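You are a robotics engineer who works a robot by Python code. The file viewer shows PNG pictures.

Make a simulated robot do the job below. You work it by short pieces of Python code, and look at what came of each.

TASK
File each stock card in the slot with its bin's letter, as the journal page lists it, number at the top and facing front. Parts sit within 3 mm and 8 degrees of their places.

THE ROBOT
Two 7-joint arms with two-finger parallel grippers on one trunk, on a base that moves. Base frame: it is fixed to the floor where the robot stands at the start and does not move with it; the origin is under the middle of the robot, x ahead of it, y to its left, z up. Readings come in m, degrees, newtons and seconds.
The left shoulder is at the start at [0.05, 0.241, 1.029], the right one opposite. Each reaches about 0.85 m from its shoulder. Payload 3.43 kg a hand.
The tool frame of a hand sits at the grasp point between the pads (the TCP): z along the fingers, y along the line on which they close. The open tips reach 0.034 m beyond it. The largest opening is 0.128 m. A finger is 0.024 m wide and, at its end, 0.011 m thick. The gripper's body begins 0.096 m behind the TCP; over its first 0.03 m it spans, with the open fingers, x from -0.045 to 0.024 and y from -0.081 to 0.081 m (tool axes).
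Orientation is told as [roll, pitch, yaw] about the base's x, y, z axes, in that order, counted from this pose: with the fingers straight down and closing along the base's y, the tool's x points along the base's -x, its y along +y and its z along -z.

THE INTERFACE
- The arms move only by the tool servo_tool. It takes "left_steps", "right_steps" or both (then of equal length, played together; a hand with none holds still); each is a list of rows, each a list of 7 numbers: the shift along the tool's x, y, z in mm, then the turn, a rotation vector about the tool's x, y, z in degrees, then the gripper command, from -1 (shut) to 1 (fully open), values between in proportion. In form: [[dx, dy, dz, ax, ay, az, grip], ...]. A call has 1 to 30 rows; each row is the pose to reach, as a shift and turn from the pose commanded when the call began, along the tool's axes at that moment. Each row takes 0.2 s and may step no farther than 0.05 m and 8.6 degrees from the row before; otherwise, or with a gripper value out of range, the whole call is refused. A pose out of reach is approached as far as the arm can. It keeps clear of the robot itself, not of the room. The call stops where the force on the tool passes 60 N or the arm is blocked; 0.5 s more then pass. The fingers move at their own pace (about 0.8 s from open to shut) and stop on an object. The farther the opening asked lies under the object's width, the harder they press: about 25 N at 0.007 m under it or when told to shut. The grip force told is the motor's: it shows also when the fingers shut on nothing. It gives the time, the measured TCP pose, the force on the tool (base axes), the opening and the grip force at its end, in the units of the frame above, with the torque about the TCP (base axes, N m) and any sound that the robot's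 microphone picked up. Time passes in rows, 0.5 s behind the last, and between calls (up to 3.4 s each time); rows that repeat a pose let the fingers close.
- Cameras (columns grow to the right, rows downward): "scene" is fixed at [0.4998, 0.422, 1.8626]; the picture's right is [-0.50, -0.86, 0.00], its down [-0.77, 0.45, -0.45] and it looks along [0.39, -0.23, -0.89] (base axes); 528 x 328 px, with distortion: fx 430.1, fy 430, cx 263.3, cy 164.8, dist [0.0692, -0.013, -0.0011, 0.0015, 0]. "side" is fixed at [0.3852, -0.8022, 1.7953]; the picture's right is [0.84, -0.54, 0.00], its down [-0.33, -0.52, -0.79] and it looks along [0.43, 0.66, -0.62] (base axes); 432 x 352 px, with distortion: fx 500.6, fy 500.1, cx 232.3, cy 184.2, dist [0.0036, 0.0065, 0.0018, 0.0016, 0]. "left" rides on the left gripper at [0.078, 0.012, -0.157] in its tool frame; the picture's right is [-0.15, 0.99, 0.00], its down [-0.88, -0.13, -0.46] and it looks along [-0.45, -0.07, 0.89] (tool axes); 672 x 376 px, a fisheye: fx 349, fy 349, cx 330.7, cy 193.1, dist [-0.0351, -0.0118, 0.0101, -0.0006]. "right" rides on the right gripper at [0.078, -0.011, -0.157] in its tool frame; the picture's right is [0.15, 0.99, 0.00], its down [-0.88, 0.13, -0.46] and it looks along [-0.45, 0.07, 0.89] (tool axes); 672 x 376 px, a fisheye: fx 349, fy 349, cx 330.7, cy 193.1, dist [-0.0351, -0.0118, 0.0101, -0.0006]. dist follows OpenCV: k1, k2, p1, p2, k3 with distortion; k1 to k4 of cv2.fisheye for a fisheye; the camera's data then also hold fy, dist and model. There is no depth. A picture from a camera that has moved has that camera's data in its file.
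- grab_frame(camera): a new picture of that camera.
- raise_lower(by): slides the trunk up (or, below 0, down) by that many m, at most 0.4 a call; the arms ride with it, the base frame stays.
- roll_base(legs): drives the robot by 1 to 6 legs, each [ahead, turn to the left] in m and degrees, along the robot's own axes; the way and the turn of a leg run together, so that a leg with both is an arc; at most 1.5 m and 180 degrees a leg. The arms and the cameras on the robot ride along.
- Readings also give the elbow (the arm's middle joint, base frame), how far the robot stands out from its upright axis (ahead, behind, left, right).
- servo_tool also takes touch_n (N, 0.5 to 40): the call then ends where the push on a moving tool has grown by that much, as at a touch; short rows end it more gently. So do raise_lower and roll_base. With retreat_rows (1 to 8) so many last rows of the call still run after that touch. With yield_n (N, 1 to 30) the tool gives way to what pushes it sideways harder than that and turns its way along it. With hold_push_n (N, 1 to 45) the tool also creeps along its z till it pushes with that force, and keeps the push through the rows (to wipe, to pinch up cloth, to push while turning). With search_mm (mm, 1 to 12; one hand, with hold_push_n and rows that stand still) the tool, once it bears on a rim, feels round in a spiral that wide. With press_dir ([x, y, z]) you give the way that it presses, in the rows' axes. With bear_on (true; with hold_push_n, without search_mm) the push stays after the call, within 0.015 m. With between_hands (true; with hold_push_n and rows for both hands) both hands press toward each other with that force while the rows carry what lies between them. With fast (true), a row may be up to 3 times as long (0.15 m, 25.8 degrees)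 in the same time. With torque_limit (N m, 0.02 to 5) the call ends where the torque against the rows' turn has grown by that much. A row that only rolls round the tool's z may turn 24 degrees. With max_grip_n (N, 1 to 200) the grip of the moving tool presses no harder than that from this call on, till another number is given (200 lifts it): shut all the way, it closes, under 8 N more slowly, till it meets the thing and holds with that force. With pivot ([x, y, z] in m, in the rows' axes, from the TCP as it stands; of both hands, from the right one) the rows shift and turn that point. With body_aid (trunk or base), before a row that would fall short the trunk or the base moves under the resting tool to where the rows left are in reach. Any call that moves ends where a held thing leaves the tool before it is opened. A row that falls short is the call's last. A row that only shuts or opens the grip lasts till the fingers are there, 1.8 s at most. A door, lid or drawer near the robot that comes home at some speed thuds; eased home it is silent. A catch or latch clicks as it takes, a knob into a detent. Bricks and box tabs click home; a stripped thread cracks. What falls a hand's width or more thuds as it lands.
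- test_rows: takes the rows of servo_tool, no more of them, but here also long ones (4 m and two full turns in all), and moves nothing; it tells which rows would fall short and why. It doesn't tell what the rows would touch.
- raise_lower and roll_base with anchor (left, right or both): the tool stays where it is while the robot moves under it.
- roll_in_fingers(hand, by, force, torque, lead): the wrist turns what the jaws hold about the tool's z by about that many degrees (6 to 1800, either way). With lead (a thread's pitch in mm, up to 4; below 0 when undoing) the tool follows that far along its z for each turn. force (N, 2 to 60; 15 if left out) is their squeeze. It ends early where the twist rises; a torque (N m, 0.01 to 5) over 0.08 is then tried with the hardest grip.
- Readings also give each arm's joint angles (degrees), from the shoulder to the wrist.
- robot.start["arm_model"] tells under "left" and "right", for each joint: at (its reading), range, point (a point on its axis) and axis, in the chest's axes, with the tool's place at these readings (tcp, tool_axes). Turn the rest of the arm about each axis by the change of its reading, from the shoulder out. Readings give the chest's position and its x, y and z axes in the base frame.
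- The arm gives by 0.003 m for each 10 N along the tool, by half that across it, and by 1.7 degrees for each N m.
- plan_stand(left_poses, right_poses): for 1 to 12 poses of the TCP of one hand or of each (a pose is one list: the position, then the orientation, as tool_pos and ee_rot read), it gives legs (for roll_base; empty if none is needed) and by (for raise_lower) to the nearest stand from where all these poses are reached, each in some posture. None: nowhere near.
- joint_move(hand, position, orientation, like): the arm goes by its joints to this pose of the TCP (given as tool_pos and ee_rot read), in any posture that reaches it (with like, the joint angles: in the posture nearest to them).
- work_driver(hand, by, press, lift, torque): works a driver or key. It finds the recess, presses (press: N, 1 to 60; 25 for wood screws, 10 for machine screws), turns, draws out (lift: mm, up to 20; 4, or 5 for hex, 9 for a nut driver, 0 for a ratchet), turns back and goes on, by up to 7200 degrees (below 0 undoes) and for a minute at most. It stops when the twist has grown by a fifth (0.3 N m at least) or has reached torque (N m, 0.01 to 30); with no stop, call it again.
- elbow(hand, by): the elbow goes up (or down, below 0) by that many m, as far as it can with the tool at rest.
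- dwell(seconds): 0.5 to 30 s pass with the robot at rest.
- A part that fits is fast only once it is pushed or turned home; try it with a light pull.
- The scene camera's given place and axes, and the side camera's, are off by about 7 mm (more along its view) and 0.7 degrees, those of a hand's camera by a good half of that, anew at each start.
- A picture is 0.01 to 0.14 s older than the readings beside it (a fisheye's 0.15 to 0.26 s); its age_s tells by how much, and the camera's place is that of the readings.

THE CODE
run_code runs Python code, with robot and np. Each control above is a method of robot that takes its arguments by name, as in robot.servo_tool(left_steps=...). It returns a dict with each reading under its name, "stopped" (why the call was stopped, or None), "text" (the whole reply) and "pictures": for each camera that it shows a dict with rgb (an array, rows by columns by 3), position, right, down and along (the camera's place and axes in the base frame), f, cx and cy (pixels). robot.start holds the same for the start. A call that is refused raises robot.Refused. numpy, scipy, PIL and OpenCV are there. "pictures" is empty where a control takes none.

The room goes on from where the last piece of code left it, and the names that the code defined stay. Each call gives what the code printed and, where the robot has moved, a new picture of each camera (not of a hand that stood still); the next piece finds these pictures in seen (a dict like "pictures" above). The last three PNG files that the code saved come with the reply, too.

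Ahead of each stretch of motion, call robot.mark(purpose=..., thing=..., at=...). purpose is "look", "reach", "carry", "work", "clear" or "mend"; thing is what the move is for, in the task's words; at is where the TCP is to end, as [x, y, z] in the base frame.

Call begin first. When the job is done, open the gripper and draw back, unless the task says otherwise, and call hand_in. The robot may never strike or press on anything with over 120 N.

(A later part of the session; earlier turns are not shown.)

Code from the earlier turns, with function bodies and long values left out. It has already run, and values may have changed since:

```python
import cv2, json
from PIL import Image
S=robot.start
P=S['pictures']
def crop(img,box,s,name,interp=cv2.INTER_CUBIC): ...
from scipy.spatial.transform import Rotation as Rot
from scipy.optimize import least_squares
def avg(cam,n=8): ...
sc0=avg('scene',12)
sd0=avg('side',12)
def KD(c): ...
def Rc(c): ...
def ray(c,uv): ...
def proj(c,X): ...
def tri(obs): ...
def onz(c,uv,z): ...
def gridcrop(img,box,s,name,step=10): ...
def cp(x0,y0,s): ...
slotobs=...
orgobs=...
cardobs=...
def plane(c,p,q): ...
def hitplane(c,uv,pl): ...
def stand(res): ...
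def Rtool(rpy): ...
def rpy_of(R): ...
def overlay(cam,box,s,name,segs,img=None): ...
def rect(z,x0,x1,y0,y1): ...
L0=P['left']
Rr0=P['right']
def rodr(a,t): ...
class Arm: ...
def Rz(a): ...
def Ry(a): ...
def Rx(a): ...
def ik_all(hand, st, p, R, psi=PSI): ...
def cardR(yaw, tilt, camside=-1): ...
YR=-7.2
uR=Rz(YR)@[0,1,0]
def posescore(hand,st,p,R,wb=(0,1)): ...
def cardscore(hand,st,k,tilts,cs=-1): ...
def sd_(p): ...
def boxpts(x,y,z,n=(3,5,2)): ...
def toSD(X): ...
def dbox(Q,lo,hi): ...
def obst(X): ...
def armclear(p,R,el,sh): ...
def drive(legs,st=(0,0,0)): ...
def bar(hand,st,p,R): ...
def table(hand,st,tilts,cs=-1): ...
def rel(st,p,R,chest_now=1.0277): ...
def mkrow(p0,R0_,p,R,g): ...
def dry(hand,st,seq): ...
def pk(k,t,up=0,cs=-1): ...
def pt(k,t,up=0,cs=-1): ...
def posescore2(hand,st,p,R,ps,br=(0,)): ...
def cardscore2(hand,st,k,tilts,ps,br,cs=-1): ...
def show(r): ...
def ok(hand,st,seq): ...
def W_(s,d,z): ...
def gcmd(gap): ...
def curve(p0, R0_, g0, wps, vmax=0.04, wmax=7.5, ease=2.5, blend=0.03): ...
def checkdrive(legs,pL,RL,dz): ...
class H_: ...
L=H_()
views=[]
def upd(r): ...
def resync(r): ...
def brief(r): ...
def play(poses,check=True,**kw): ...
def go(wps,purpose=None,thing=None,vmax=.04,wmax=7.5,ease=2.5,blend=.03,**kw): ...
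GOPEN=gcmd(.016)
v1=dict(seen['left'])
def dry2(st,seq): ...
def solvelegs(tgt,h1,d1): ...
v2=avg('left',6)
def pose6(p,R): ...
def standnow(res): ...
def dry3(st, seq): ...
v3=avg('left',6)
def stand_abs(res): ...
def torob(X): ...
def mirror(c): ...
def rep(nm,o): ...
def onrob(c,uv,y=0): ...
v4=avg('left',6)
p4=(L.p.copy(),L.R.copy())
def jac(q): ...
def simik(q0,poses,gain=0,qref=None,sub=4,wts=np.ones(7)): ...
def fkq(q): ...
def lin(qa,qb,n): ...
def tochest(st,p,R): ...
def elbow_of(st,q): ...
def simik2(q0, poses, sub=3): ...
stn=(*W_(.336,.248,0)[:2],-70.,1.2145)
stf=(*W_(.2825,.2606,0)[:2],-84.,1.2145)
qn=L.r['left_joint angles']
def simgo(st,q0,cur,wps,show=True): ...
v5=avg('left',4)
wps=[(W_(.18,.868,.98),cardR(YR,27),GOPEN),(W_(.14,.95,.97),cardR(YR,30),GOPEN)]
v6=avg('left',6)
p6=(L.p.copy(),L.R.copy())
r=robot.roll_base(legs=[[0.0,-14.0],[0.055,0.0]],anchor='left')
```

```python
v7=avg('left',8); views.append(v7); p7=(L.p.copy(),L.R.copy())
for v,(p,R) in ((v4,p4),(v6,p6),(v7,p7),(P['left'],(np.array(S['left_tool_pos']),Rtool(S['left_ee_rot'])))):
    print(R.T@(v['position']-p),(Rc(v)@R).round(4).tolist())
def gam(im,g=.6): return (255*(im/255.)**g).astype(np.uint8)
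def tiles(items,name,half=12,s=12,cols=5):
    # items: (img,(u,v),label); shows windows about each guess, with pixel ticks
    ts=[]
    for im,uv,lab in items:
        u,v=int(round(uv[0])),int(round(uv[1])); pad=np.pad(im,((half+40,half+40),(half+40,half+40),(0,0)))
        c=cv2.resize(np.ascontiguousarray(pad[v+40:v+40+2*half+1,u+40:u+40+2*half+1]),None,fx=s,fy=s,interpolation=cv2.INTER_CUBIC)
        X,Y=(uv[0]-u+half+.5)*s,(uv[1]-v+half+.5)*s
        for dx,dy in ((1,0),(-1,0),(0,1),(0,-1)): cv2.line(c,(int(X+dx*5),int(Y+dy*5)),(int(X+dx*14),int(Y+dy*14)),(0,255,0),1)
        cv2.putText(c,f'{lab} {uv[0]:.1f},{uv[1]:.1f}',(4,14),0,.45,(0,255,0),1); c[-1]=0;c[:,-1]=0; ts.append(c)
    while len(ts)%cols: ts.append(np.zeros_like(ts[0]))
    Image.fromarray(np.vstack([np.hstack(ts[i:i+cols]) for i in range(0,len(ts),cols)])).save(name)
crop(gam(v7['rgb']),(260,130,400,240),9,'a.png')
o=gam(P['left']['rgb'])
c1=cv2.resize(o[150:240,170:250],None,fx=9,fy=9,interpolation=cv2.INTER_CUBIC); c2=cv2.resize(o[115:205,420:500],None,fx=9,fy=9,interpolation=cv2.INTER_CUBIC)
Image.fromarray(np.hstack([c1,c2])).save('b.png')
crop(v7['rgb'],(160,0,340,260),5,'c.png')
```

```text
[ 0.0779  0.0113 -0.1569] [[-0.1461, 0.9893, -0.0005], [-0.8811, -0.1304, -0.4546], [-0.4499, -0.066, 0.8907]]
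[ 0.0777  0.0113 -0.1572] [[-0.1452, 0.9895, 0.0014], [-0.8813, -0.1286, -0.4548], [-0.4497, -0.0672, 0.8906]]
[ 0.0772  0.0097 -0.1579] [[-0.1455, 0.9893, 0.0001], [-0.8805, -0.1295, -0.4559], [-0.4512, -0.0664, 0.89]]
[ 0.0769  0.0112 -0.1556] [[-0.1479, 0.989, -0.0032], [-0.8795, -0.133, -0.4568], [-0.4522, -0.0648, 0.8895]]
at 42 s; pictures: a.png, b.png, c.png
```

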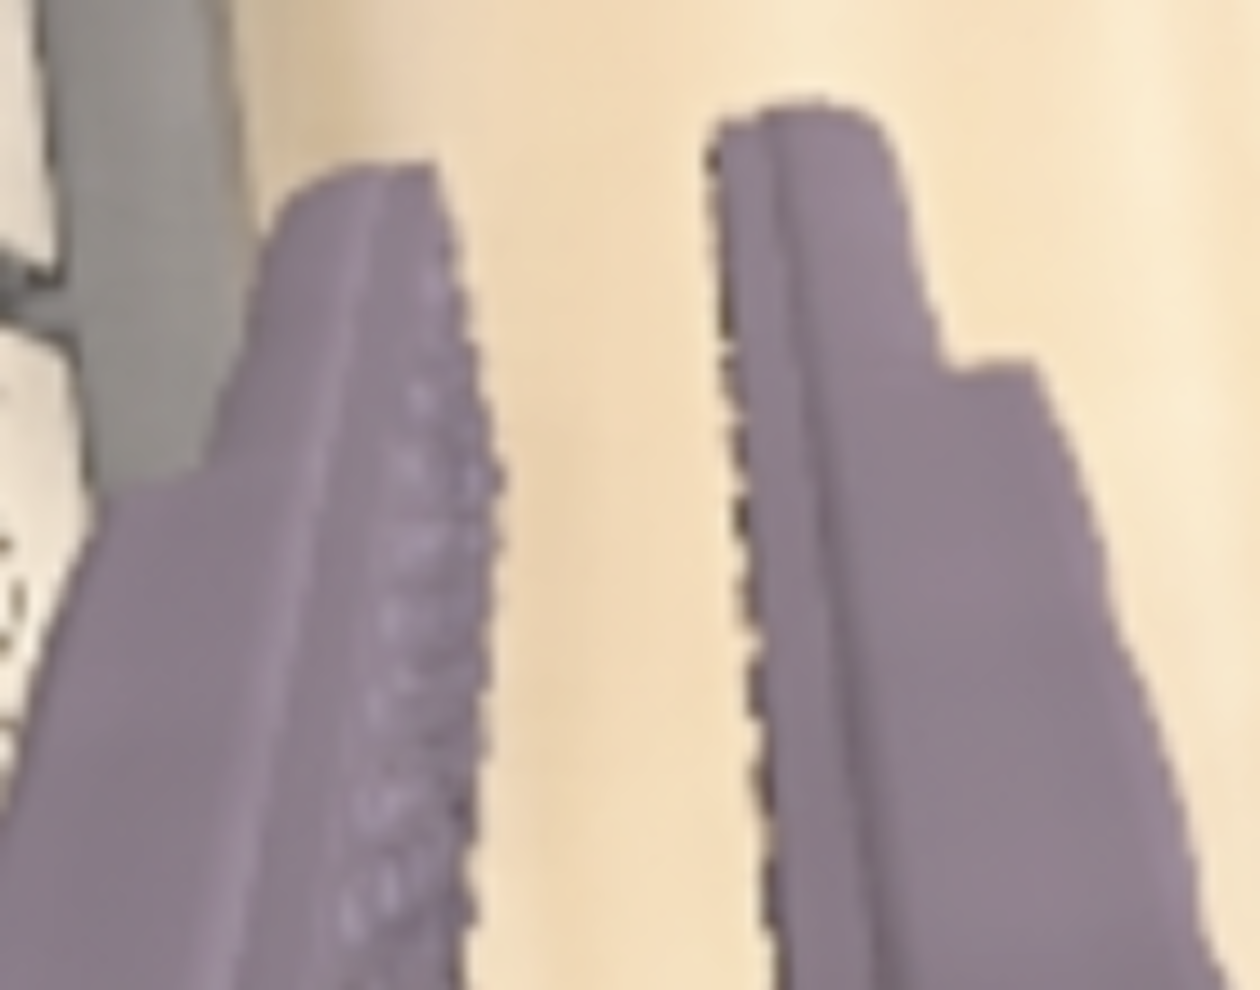

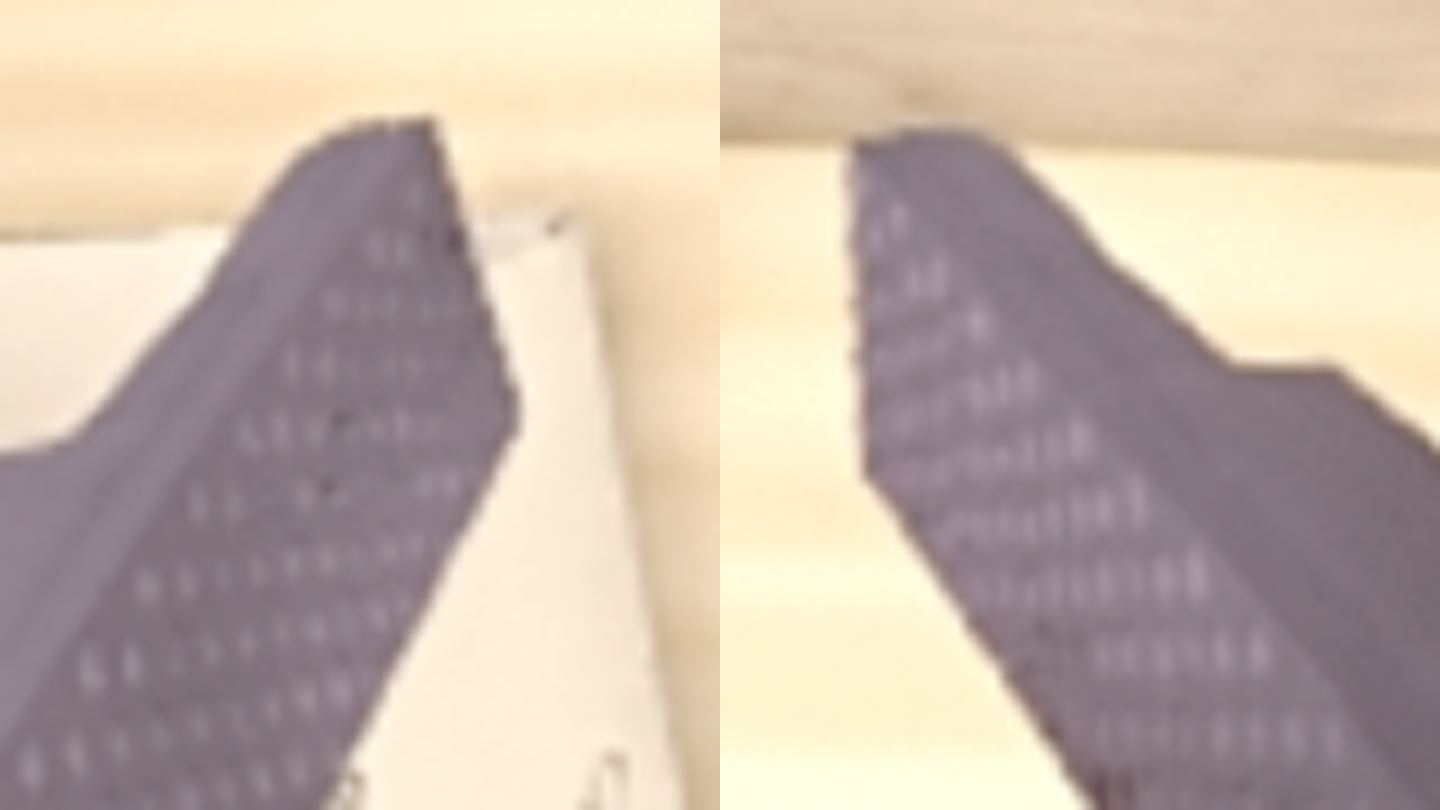

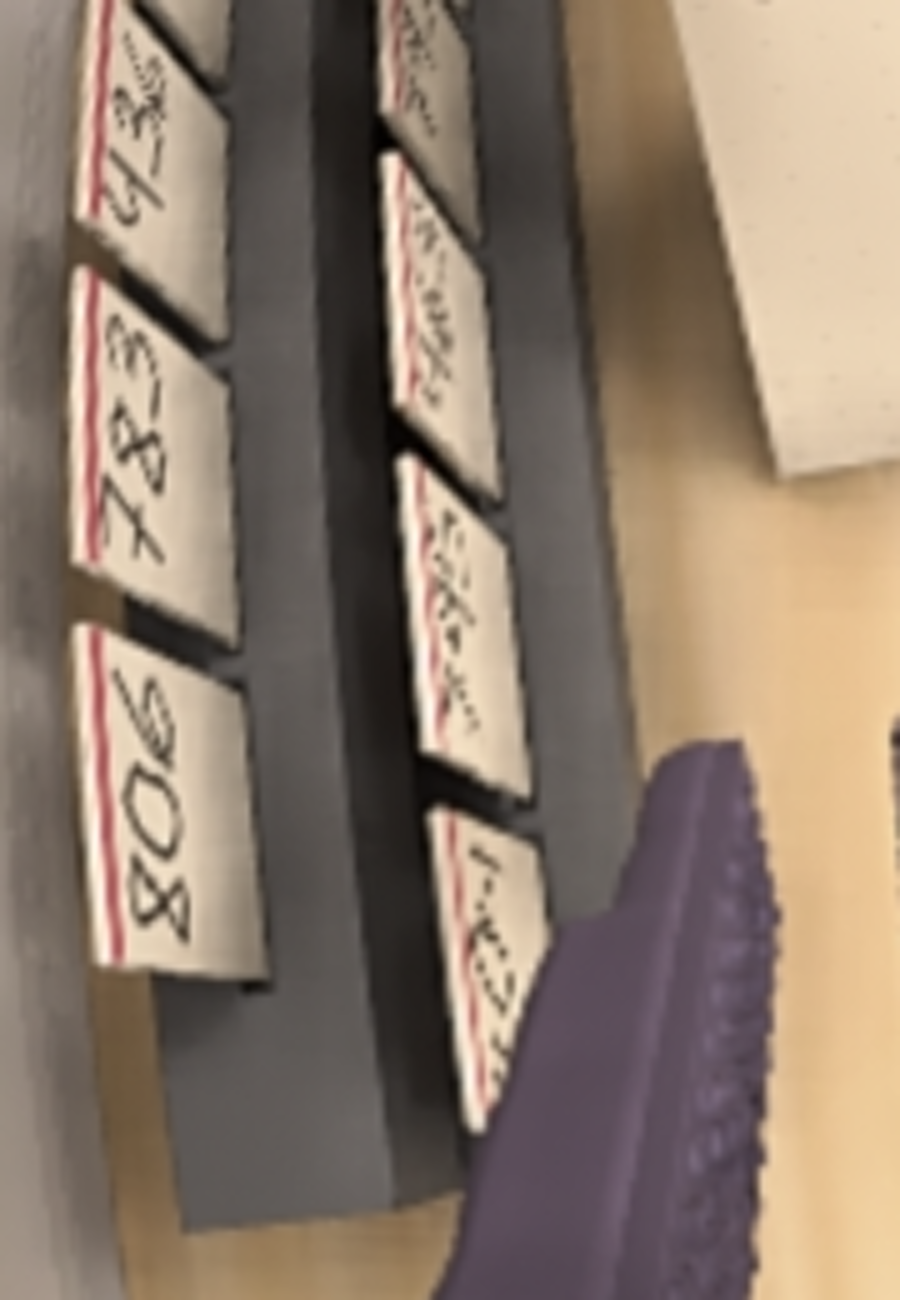

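```python
crop(v4['rgb'],(100,0,260,200),6,'a.png')
crop(v3['rgb'],(40,40,180,260),5,'b.png')
crop(v4['rgb'],(300,200,480,300),7,'c.png')
```

```text
at 42 s; pictures: a.png, b.png, c.png
```

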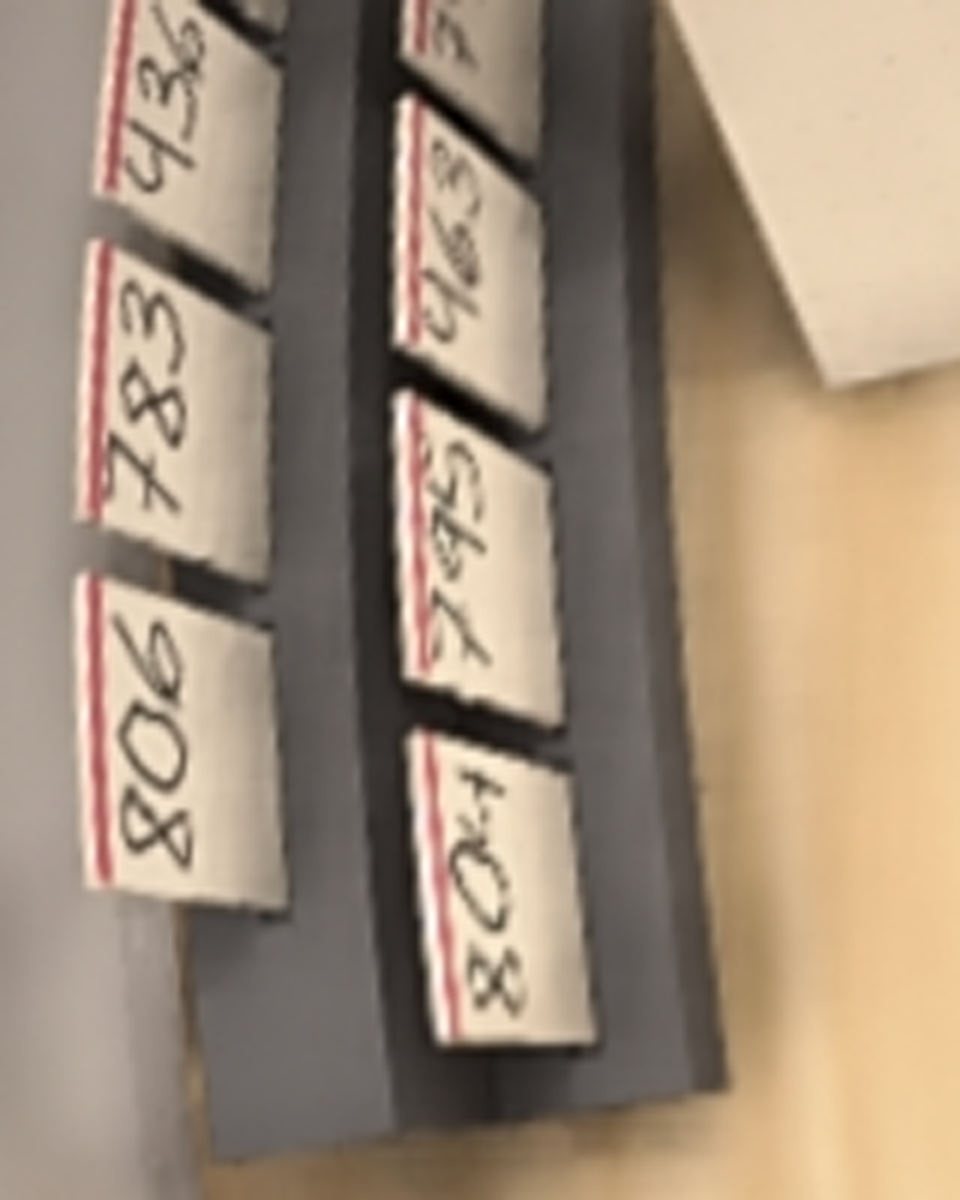

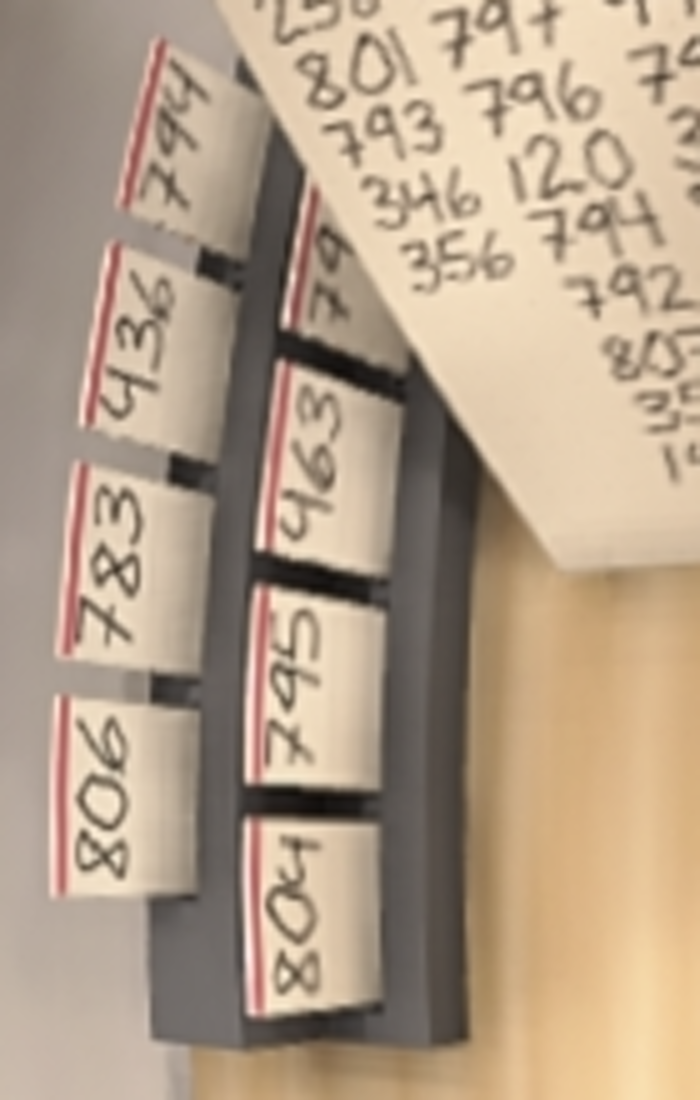

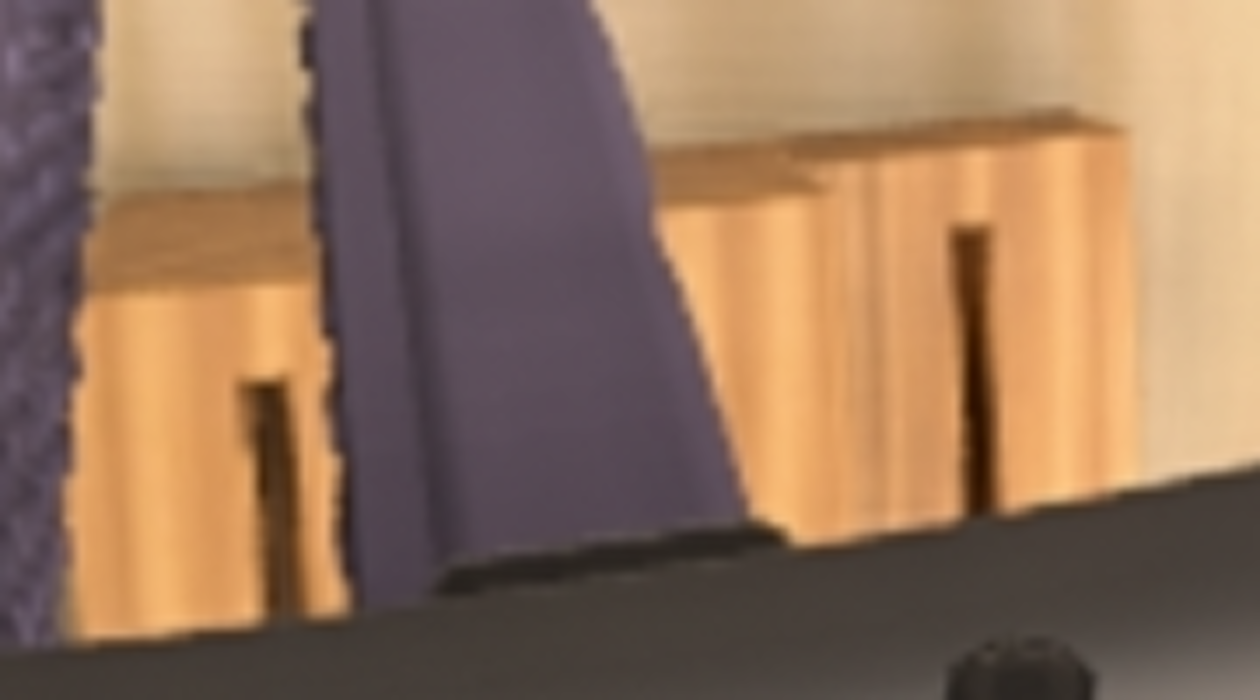

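```python
OBS={}
def add(view,f,d):
    for k,xy in d.items(): OBS.setdefault(k,[]).append((view,f(*xy)))
CAMS={'scene':sc0,'side':sd0,'v0':P['left'],'v1':v1,'v2':v2,'v3':v3,'v4':v4,'v7':v7}
add('v7',cp(160,0,5),{'806TL':(96,963),'806TR':(72,623),'806BL':(266,981),'806BR':(243,690),'783TL':(72,563),'783TR':(74,265),'783BL':(240,648),'783BR':(229,378),'436TL':(77,215),'436BL':(226,340),'436BR':(226,118),
 '809TL':(468,1130),'809TR':(427,810),'809BR':(541,852),'795TL':(420,748),'795TR':(397,455),'795BL':(531,802),'795BR':(506,540),'463TL':(393,400),'463TR':(382,152),'463BL':(501,498),'463BR':(487,277),'793TL':(381,106),'793BL':(481,235),
 'rackBLtop':(184,1232),'rackMLtop':(396,1206),'pageBL':(779,478)})
add('v4',cp(100,0,6),{'806TL':(87,885),'806TR':(76,574),'806BL':(288,908),'806BR':(271,629),'783TL':(79,519),'783TR':(88,239),'783BL':(267,585),'783BR':(269,331),'436TL':(96,193),'436BL':(268,292),'436BR':(278,68),
 '809TL':(438,1044),'809TR':(408,730),'809BL':(597,1044),'809BR':(569,774),'795TL':(406,681),'795TR':(394,391),'795BL':(562,726),'795BR':(550,471),'463TL':(394,346),'463TR':(396,95),'463BL':(545,430),'463BR':(541,202),'793TL':(402,55),'793BL':(539,163),
 'rackBLtop':(216,1160),'rackMLtop':(396,1129),'rackFLtop':(692,1092),'rackFLbot':(728,1088),'pageBL':(832,388)})
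add('v3',cp(40,40,5),{'806TL':(51,897),'806TR':(54,695),'806BL':(195,894),'806BR':(198,709),'783TL':(57,657),'783TR':(71,461),'783BL':(201,673),'783BR':(213,494),'436TL':(80,426),'436TR':(106,241),'436BL':(219,458),'436BR':(240,293),
 '799TL':(117,207),'799TR':(151,37),'799BL':(247,259),'809TL':(248,1016),'809TR':(245,818),'809BL':(383,1005),'809BR':(380,822),'795TL':(246,782),'795TR':(253,583),'795BL':(381,788),'795BR':(386,606),'463TL':(255,548),'463TR':(275,359),'463BL':(389,574),'463BR':(403,403),'793TL':(281,327),'793BL':(406,373),
 'rackBLtop':(153,1038),'rackMLtop':(243,1046),'rackFLtop':(430,1044),'rackFLbot':(469,1041),'pageBL':(563,571)})
add('v2',cp(30,0,4),{'806TL':(105,720),'806TR':(121,560),'783TL':(128,528),'783TR':(154,375),'436TL':(163,347),'436TR':(198,205),'799TL':(209,179),'799TR':(248,52),'809TL':(255,830),'809TR':(267,668),'795TL':(271,640),'795TR':(291,482),'463TL':(297,455),'463TR':(326,306),'793TL':(333,280),'rackBLtop':(175,846),'rackFLbot':(431,868),'pageBL':(543,496)})
add('v4',cp(300,200,7),{'C1':(262,383),'M1':(971,229),'orgFRtop':(1128,129),'orgFRbot':(1071,110)})
for k,(p,q) in cardobs.items(): OBS.setdefault(k,[]).extend([('scene',p),('side',q)])
for k,v in slotobs.items():
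    for i in (0,1): OBS.setdefault(k+str(i),[]).extend([('scene',v[i][0]),('side',v[i][1])])
for k,(p,q) in orgobs.items():
    if k!='FLtop': OBS.setdefault('org'+k,[]).extend([('scene',p),('side',q)])
a=cp(325,40,5); c=cp(0,0,3)
OBS['pageBL'].append(('scene',a(52,437)))
OBS['pageBR']=[('scene',a(457,1098)),('v2',cp(330,0,3)(398,393))]
OBS['pageTL']=[('scene',a(415,48)),('side',c(920,707))]
OBS['pageTR']=[('scene',a(990,792)),('side',c(338,910))]
OBS['tabFR']=[('scene',a(908,1045))]
tiles([(v7['rgb'],(612,74),'pageBR v7'),(v4['rgb'],(547,34),'pageBR v4'),(v3['rgb'],(450,143),'pageBR v3'),(v1['rgb'],(408,23),'pageBR v1'),(v1['rgb'],(531,8),'tabFR v1'),(L0['rgb'],(117,146),'tabFR v0'),(L0['rgb'],(234,175),'pageBR v0'),(L0['rgb'],(73,273),'pageTR v0'),(v1['rgb'],(215,13),'orgFRbot v1'),(v1['rgb'],(76,120),'orgFLbot v1'),
 (gam(v7['rgb'],.5),(112,321),'scr1'),(gam(v7['rgb'],.5),(185,323),'scr2'),(gam(v7['rgb'],.5),(446,299),'scr3'),(gam(v7['rgb'],.5),(542,276),'scr4'),(L0['rgb'],(371,265),'orgFR v0')],'a.png',14,9)
```

```text
at 42 s; pictures: a.png
```

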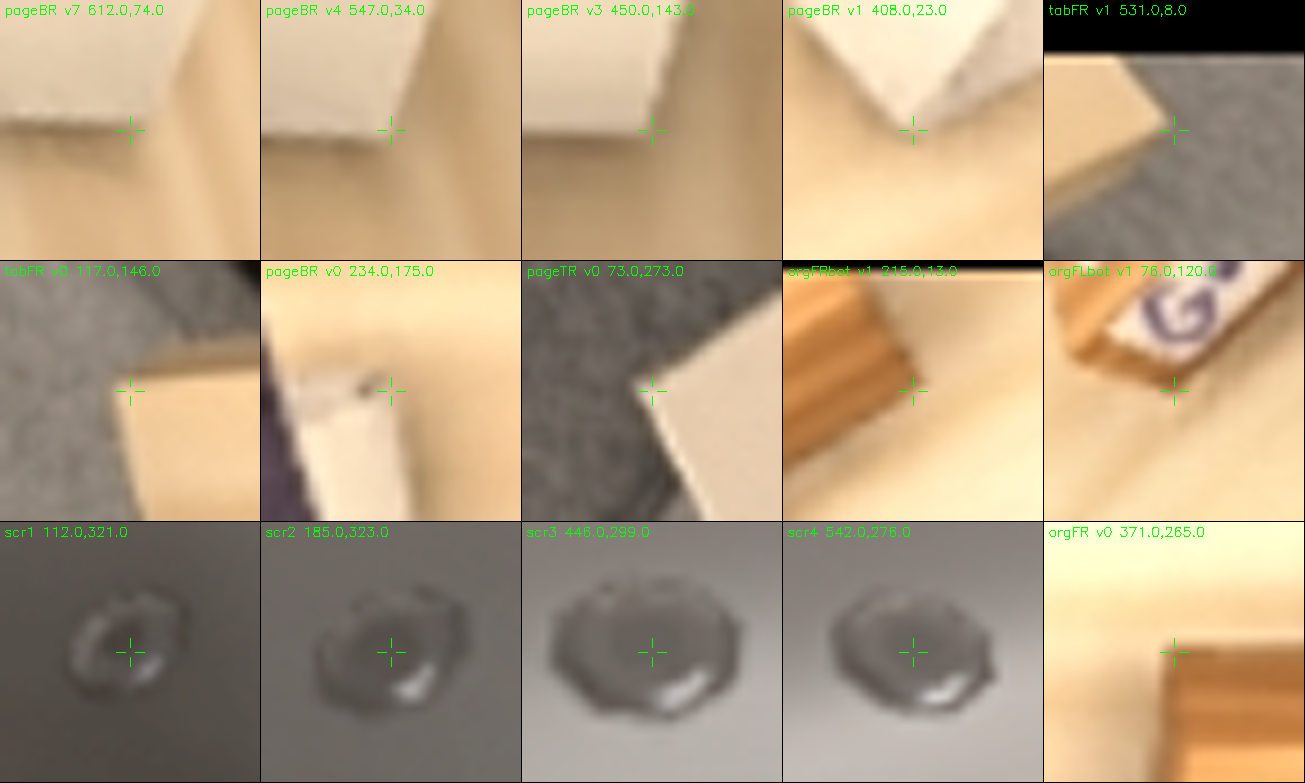

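```python
OBS['pageBR']+=[('v7',np.array([614.0,73.5])),('v4',np.array([546.8,34.8])),('v3',np.array([449.6,143.8])),('v1',np.array([407.7,23.3]))]
OBS['tabFR']+=[('v1',np.array([530.3,6.9])),('v0',np.array([115.2,145.0]))]
OBS['pageTR']+=[('v0',np.array([70.8,272.0]))]
OBS['orgFRbot']+=[('v1',np.array([216.3,12.3])),('v0',np.array([369.7,264.5]))]
OBS['orgFLbot']=[('v1',np.array([76.0,120.4])),('scene',cp(150,150,7)(243,845))]
# nominal hand camera in the tool frame
ax=np.array([[-0.1455,0.9893,0.0],[-0.8810,-0.1296,-0.4550],[-0.4501,-0.0662,0.8905]]); U_,_,V_=np.linalg.svd(ax); CR0=U_@V_; CP0=np.array([.078,.0115,-.157])
def camfix(c,d):
    # d: shift (m) and turn (rad) in the camera's own axes
    R=Rc(c); U_,_,V_=np.linalg.svd(R); R=U_@V_; Rn=Rot.from_rotvec(d[3:]).as_matrix().T@R
    o=dict(c); o['position']=c['position']+d[:3]@R; o['right'],o['down'],o['along']=Rn; return o
toolcam=dict(v7); toolcam['position']=CP0; toolcam['right'],toolcam['down'],toolcam['along']=CR0
fa=cp(260,130,9); fl=cp(170,150,9); fr=lambda X,Y: cp(420,115,9)(X-720,Y)
# (name, side, gap, pixel)
FO=[('tipF',-1,.016,fa(438,161)),('tipF',1,.016,fa(712,121)),('tipB',-1,.016,fa(503,480)),('step',-1,.016,fa(104,485)),('step',1,.016,fa(1036,359)),
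    ('tipF',-1,.128,fl(436,116)),('tipF',1,.128,fr(849,138)),('tipB',-1,.128,fl(523,418)),('tipB',1,.128,fr(865,476)),('step',1,.128,fr(1338,368)),
    ('scrO',-1,0,np.array([111.8,320.4])),('scrO',1,0,np.array([541.8,275.9])),('scrI',-1,0,np.array([185.0,323.0])),('scrI',1,0,np.array([445.3,298.5]))]
FN={'tipF':(.012,0,.033),'tipB':(-.012,0,.033),'step':(.012,.017,0),'scrO':(.024,.055,-.104),'scrI':(.024,.03,-.104)}
def runBA(verbose=True):
    global HE,FIX,PTS,FPT,VIEWD
    keys=[k for k in OBS if len(OBS[k])>1]; hv=[k for k in CAMS if k not in('scene','side')]; fk_=list(FN)
    X0=np.array([tri([(CAMS[v],uv) for v,uv in OBS[k]])[0] for k in keys])
    x0=np.r_[np.zeros(18+6*len(hv)),np.array([FN[k] for k in fk_]).ravel(),X0.ravel()]
    byv={v:[(i,uv) for i,k in enumerate(keys) for vv,uv in OBS[k] if vv==v] for v in CAMS}
    def unpack(x):
        o=18+6*len(hv); return x[:6],x[6:12],x[12:18],x[18:o].reshape(-1,6),x[o:o+3*len(fk_)].reshape(-1,3),x[o+3*len(fk_):].reshape(-1,3)
    def res(x,parts=False):
        he,d1,d2,dv,F,X=unpack(x); R_={}
        for v in CAMS:
            c=camfix(CAMS[v],d1 if v=='scene' else d2 if v=='side' else he+dv[hv.index(v)])
            R_[v]=(proj(c,X[[i for i,_ in byv[v]]])-np.array([u for _,u in byv[v]])).ravel()/.5
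        tc=camfix(toolcam,he)
        R_['fing']=(proj(tc,np.array([F[fk_.index(n)]*[1,s,1]+[0,s*g/2,0] for n,s,g,_ in FO]))-np.array([o[3] for o in FO])).ravel()/.35
        R_['prior']=np.r_[he[:3]/.003,he[3:]/np.radians(.35),d1[:3]/.007,d1[3:]/np.radians(.6),d2[:3]/.007,d2[3:]/np.radians(.6),(dv[:,:3]/.0008).ravel(),(dv[:,3:]/np.radians(.1)).ravel(),
              (F[0,0]+F[1,0])/.0006,(F[0,2]-.0335)/.001,(F[1,2]-.0335)/.001,(F[2,0]-.012)/.002,(F[3,0]-.024)/.002,(F[4,0]-F[3,0])/.0003,(F[0,1]-F[1,1])/.0002]
        return R_ if parts else np.concatenate(list(R_.values()))
    s=least_squares(res,x0,x_scale=.001,loss='soft_l1',f_scale=2.,max_nfev=40); HE,d1,d2,dv,F,X=unpack(s.x)
    FIX={'scene':d1,'side':d2}; PTS=dict(zip(keys,X)); FPT=dict(zip(fk_,F)); VIEWD=dict(zip(hv,dv))
    if verbose:
        cov=np.linalg.inv(s.jac.T@s.jac); print('HE mm',HE[:3]*1000,'deg',np.degrees(HE[3:]),'sd',np.sqrt(np.diag(cov))[:3]*1000,np.degrees(np.sqrt(np.diag(cov))[3:6]))
        for k in FIX: print(k,FIX[k][:3]*1000,np.degrees(FIX[k][3:]))
        print({k:round(float(np.sqrt(np.mean(v**2))),2) for k,v in res(s.x,True).items()}); print(FPT)
        for k in VIEWD: print(k,(VIEWD[k][:3]*1000).round(1),np.degrees(VIEWD[k][3:]).round(2))
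runBA()
for k in PTS: print(k,sd_(PTS[k]),len(OBS[k]))
```

```text
HE mm [1.4279 0.3403 2.7343] deg [-0.1305  0.2201  0.4209] sd [0.2985 0.6595 0.8418] [0.1288 0.0857 0.0553]
scene [ 3.2384 -3.9139  5.9947] [-0.497   0.1341  0.5829]
side [-0.8783  0.7807 -0.9598] [-0.5217  0.4653 -0.5485]
{'scene': 0.54, 'side': 0.44, 'v0': 0.44, 'v1': 0.36, 'v2': 0.43, 'v3': 0.56, 'v4': 0.46, 'v7': 0.61, 'fing': 0.87, 'prior': 0.51}
{'tipF': array([0.0115, 0.0008, 0.0336]), 'tipB': array([-0.0115,  0.0007,  0.0332]), 'step': array([ 0.0118,  0.016 , -0.0106]), 'scrO': array([ 0.0229,  0.0531, -0.1051]), 'scrI': array([ 0.0229,  0.0291, -0.1051])}
v0 [ 0.1  0.3 -0.1] [-0.05  0.02 -0.06]
v1 [-0.4  0.4  0.3] [-0.07 -0.1   0.01]
v2 [ 0.6 -0.1 -0.3] [0.03 0.03 0.01]
v3 [-0.5 -0.7  0.1] [-0.03 -0.02 -0.01]
v4 [ 0.4  0.1 -0.1] [0.02 0.06 0.04]
v7 [-0.3  0.1  0.2] [ 0.08 -0.05 -0.06]
806TL [0.1233 1.0677 0.9055] 6
806TR [0.0695 1.0679 0.9054] 6
806BL [0.1236 1.0659 0.8431] 5
806BR [0.0691 1.0648 0.8442] 5
783TL [0.0592 1.068  0.9046] 6
783TR [0.0054 1.0674 0.9057] 6
783BL [0.0597 1.0657 0.843 ] 3
783BR [0.0053 1.0639 0.8455] 3
436TL [-0.0044  1.0668  0.9054] 6
436BL [-0.0058  1.0663  0.8418] 5
436BR [-0.0594  1.0654  0.8436] 5
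809TL [0.1557 1.0243 0.8631] 6
809TR [0.1014 1.0243 0.8632] 6
809BR [0.1021 1.0206 0.802 ] 5
795TL [0.0913 1.0248 0.862 ] 6
795TR [0.0372 1.024  0.8636] 6
795BL [0.0915 1.0219 0.8003] 3
795BR [0.0364 1.0208 0.8018] 3
463TL [0.027  1.0243 0.8631] 4
463TR [-0.0272  1.0243  0.8632] 6
463BL [0.0265 1.0214 0.8009] 3
463BR [-0.0266  1.0202  0.8024] 5
793TL [-0.0368  1.0236  0.8636] 6
793BL [-0.0371  1.0208  0.8025] 5
rackBLtop [0.1677 1.0894 0.8442] 4
rackMLtop [0.1677 1.0465 0.8425] 5
pageBL [0.0266 0.9638 0.7829] 5
809BL [0.1559 1.0222 0.7997] 4
rackFLtop [0.1682 1.0027 0.8001] 4
rackFLbot [0.1678 1.0026 0.7803] 3
436TR [-0.058   1.0666  0.9059] 4
799TL [-0.0689  1.0668  0.9044] 4
799TR [-0.1226  1.0672  0.9053] 4
799BL [-0.0697  1.0654  0.8432] 3
C1 [0.2529 0.8683 0.8743] 3
M1 [0.2579 0.76   0.8149] 3
orgFRtop [0.2464 0.7325 0.8146] 3
orgFRbot [0.2466 0.7324 0.7821] 5
799BR [-0.1232  1.0659  0.8428] 2
793TR [-0.0904  1.0229  0.8647] 2
793BR [-0.0916  1.0199  0.8041] 2
755TL [-0.1003  1.0234  0.8613] 2
rackBRtop [-0.1671  1.0886  0.8436] 2
rackMRtop [-0.1675  1.0452  0.8445] 2
A0 [0.5088 0.8803 0.8737] 2
A1 [0.452  0.8776 0.8754] 2
B0 [0.4091 0.8754 0.8728] 2
B1 [0.3517 0.8725 0.8756] 2
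C0 [0.3088 0.8695 0.8757] 2
D0 [0.5113 0.8262 0.8435] 2
D1 [0.4554 0.8241 0.8447] 2
E0 [0.4121 0.8212 0.8435] 2
E1 [0.3562 0.8187 0.8441] 2
F0 [0.3113 0.8163 0.8443] 2
F1 [0.2546 0.8137 0.8454] 2
G0 [0.5146 0.7727 0.8128] 2
G1 [0.4575 0.7693 0.8139] 2
H0 [0.4148 0.7668 0.8129] 2
H1 [0.3587 0.7647 0.8149] 2
M0 [0.3143 0.7622 0.8139] 2
orgBRtop [0.2385 0.8939 0.8749] 2
orgBLtop [0.5548 0.9097 0.8732] 2
pageBR [0.0239 0.5425 0.7845] 6
pageTL [-0.1254  0.9646  1.043 ] 2
pageTR [-0.1259  0.5435  1.0436] 3
tabFR [-0.1955  0.4802  0.781 ] 3
orgFLbot [0.5616 0.7484 0.781 ] 2
at 42 s; pictures: none, as the robot has not moved
```

```python
SC=camfix(sc0,FIX['scene']); SD=camfix(sd0,FIX['side'])
a=cp(0,0,2.5); c=cp(0,0,3)
for p,q in ((a(394,247),c(467,60)),(a(739,131),c(562,163)),(a(986,62),c(641,268))): X,e=tri([(SC,p),(SD,q)]); print(sd_(X),e)
for z in (1.31,1.32):
    print(z,'shelf back',[sd_(onz(SD,c(*p),z))[1] for p in [(1296,375),(1165,282),(745,0),(900,100)]],'front',[sd_(onz(SD,c(*p),z))[1] for p in [(868,590),(560,240),(352,0)]],[sd_(onz(SC,p,z))[1] for p in [(0,182),(400,38.8)]])
print('table back',[sd_(onz(SD,c(*p),.781))[1] for p in [(1115,935),(1020,825),(845,605),(558,270)]])
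a=cp(400,0,7)
print('baseboard foot',[sd_(onz(SC,a(*p),0)) for p in [(440,822),(600,762)]],'top',[[sd_(onz(SC,a(*p),z))[1] for p in [(400,770),(650,665)]] for z in (.08,.1)])
b=cp(130,120,5)
print('right cam foot',[sd_(onz(Rr0,b(*p),0)) for p in [(390,358),(710,435)]],'top back',[[sd_(onz(Rr0,b(*p),z))[1] for p in [(350,432),(695,520)]] for z in (.08,.1)])
V7=camfix(v7,HE+VIEWD['v7']); V4=camfix(v4,HE+VIEWD['v4'])
im=v7['rgb'].astype(float); g=cv2.GaussianBlur(im,(0,0),1.2).mean(2)
Image.fromarray(cv2.resize(np.clip((g[:300,:220]-90)*3,0,255).astype(np.uint8),None,fx=4,fy=4,interpolation=cv2.INTER_CUBIC)).save('a.png')
crop(sd0['rgb'],(230,0,432,215),5,'b.png')
```

```text
[0.4722 0.8538 1.3266] [array([0., 0.]), array([ 0., -0.])]
[0.2459 0.8515 1.3257] [array([0. , 0.1]), array([ 0.1, -0.1])]
[0.0742 0.8395 1.3233] [array([-0. , -0.1]), array([-0.1,  0.1])]
1.31 shelf back [np.float64(1.1604), np.float64(1.1646), np.float64(1.1639), np.float64(1.169)] front [np.float64(0.8152), np.float64(0.8148), np.float64(0.8171)] [np.float64(0.8175), np.float64(0.8178)]
1.32 shelf back [np.float64(1.1464), np.float64(1.1505), np.float64(1.1499), np.float64(1.1548)] front [np.float64(0.8083), np.float64(0.808), np.float64(0.8101)] [np.float64(0.8107), np.float64(0.8111)]
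table back [np.float64(1.137), np.float64(1.1352), np.float64(1.1448), np.float64(1.1417)]
baseboard foot [array([-0.9081,  1.1363,  0.    ]), array([-1.0393,  1.1332,  0.    ])] top [[np.float64(1.1532), np.float64(1.1567)], [np.float64(1.1452), np.float64(1.1487)]]
right cam foot [array([-0.5091,  1.1324,  0.    ]), array([-0.2339,  1.1289,  0.    ])] top back [[np.float64(1.1602), np.float64(1.1598)], [np.float64(1.147), np.float64(1.1466)]]
at 42 s; pictures: a.png, b.png
```

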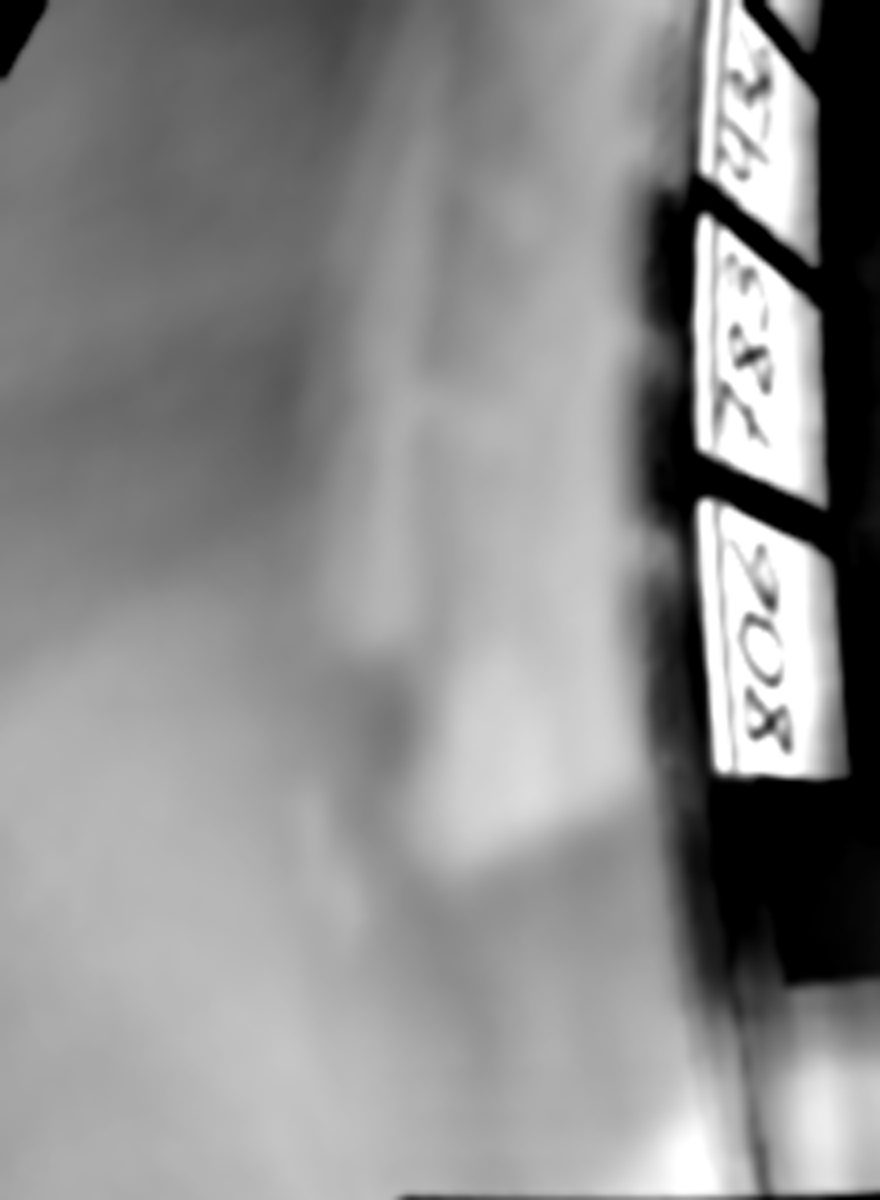

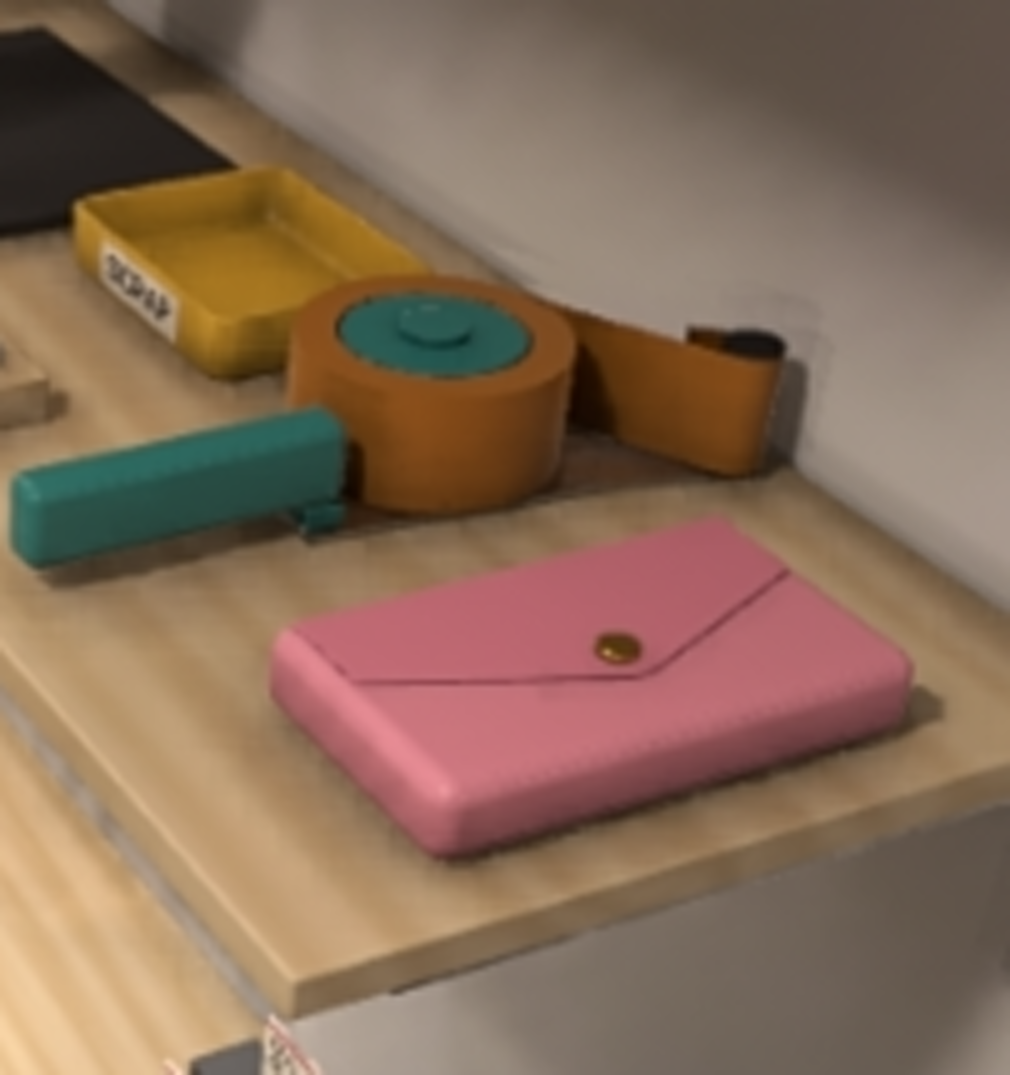

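```python
YR=-7.2; YO=-10.0
CARD={'806':(.0964,1.0666,.9053),'783':(.0323,1.0666,.9053),'436':(-.0315,1.0660,.9053),'794':(-.0958,1.0660,.9053),
      '804':(.1286,1.0233,.8631),'795':(.0643,1.0233,.8631),'463':(0.0,1.0232,.8631),'793':(-.0637,1.0228,.8631),'755':(-.1275,1.0226,.8631)}
JOB={'806':'E','783':'G','436':'D','794':'B','804':'F','795':'C','463':'M','793':'A','755':'H'}
SLOT={k:(PTS[k+'0']+PTS[k+'1'])/2 for k in 'ABCDEFGHM'}
for k in SLOT: SLOT[k][2]=.8742 if k in 'ABC' else .8443 if k in 'DEF' else .8143
ZU=np.array([0,0,1.]); WALL=1.148
GP=np.vstack([boxpts((-.024,.024),(-.069,.069),(-.135,-.096),(4,13,3)),boxpts((-.024,.024),(-.05,.05),(-.15,-.145),(4,9,1)),boxpts((-.047,-.02),(-.025,.025),(-.165,-.096),(2,3,4)),boxpts((.06,.115),(-.02,.04),(-.195,-.15),(3,4,3))])
placed=[]; left_in_rack=list(CARD)
def obst(X):
    Q=toSD(X); e=np.array([-.1524,.26])/np.hypot(.1524,.26)
    Qp=np.c_[(Q[:,0]-.027)*e[0]+(Q[:,2]-.783)*e[1],Q[:,1],(Q[:,0]-.027)*e[1]-(Q[:,2]-.783)*e[0]]
    o=dict(shelf=dbox(Q,(-.28,.808,1.297),(2,1.2,1.6)),wall=WALL-Q[:,1],page=dbox(Qp,(0,.54,-.004),(.303,.965,0)),table=dbox(Q,(-.2,.48,0),(1.1,1.14,.783)),
      org=np.minimum.reduce([dbox(Q,(.238,.732+.054*i,.7),(.565,.91,.8145+.03*i)) for i in range(3)]),
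      rack=np.minimum(dbox(Q,(-.168,1.002,.7),(.168,1.09,.801)),dbox(Q,(-.168,1.046,.7),(.168,1.09,.844))))
    bs=[dbox(Q,sd_(SLOT[k])-[.028,.003,.01],sd_(SLOT[k])+[.028,.003,.062]) for k in placed]+[dbox(Q,np.array(CARD[k])-[.027,.001,.06],np.array(CARD[k])+[.027,.001,0]) for k in left_in_rack]
    if bs: o['cards']=np.minimum.reduce(bs)
    return o
def stance(): 
    c=L.r['chest position']; return (c[0],c[1],L.r['robot x, y, heading'][2],c[2])
def sim(wps): return simgo(stance(),L.r['left_joint angles'],(L.cp,L.cR),wps)
def grasp(k,t,a=None,depth=.033):
    tr=np.radians(t); b=.034*np.cos(tr)+.012*np.sin(tr)-depth
    if a is None: a=(.016+b)*np.tan(tr)
    return W_(*CARD[k])+a*uR+b*ZU,cardR(YR,t),np.array([a,b])
def hcam(v): return camfix(v,HE)
GOPEN=gcmd(.014)
pg,Rg,off=grasp('806',20); print(off)
wps=[(W_(.115,1.03,.965),cardR(YR,22),GOPEN),(pg+.046*ZU,Rg,GOPEN)]
sim(wps)
r=go(wps,'reach','stock card 806',vmax=.03)
def cardsegs(k):
    c=W_(*CARD[k]); return [([c+uR*.027-.062*ZU,c+uR*.027,c-uR*.027,c-uR*.027-.062*ZU],(0,255,0))]
v8=avg('left',6); overlay(hcam(v8),(260,20,400,220),6,'a.png',sum([cardsegs(k) for k in CARD],[]))
```

```text
[0.0069 0.0031]
[   8.   74.   20.   50. -104.   88.  -56.] el [0.329  0.8062 1.1368] z 1.032 1.137 err 0.0 {'wall': (0.012, 'hand')}
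t 43.5 stop None | sdz [0.1034 1.0669 0.9569] rot [-0.1, 19.9, 82.8] F [-0.2, 0.1, 0.1] gap 0.014 0.1 | q [2.8, 77.6, 16.6, 49.8, -95.7, 84.9, -55.8] elbow [0.3355 0.809  1.1518] chest z 1.2119
    ["left joints allow a turn about the tool's z of: [110.0, -230.0]", 'stops so far: 3']
at 44 s; pictures: scene, left, side, a.png
```

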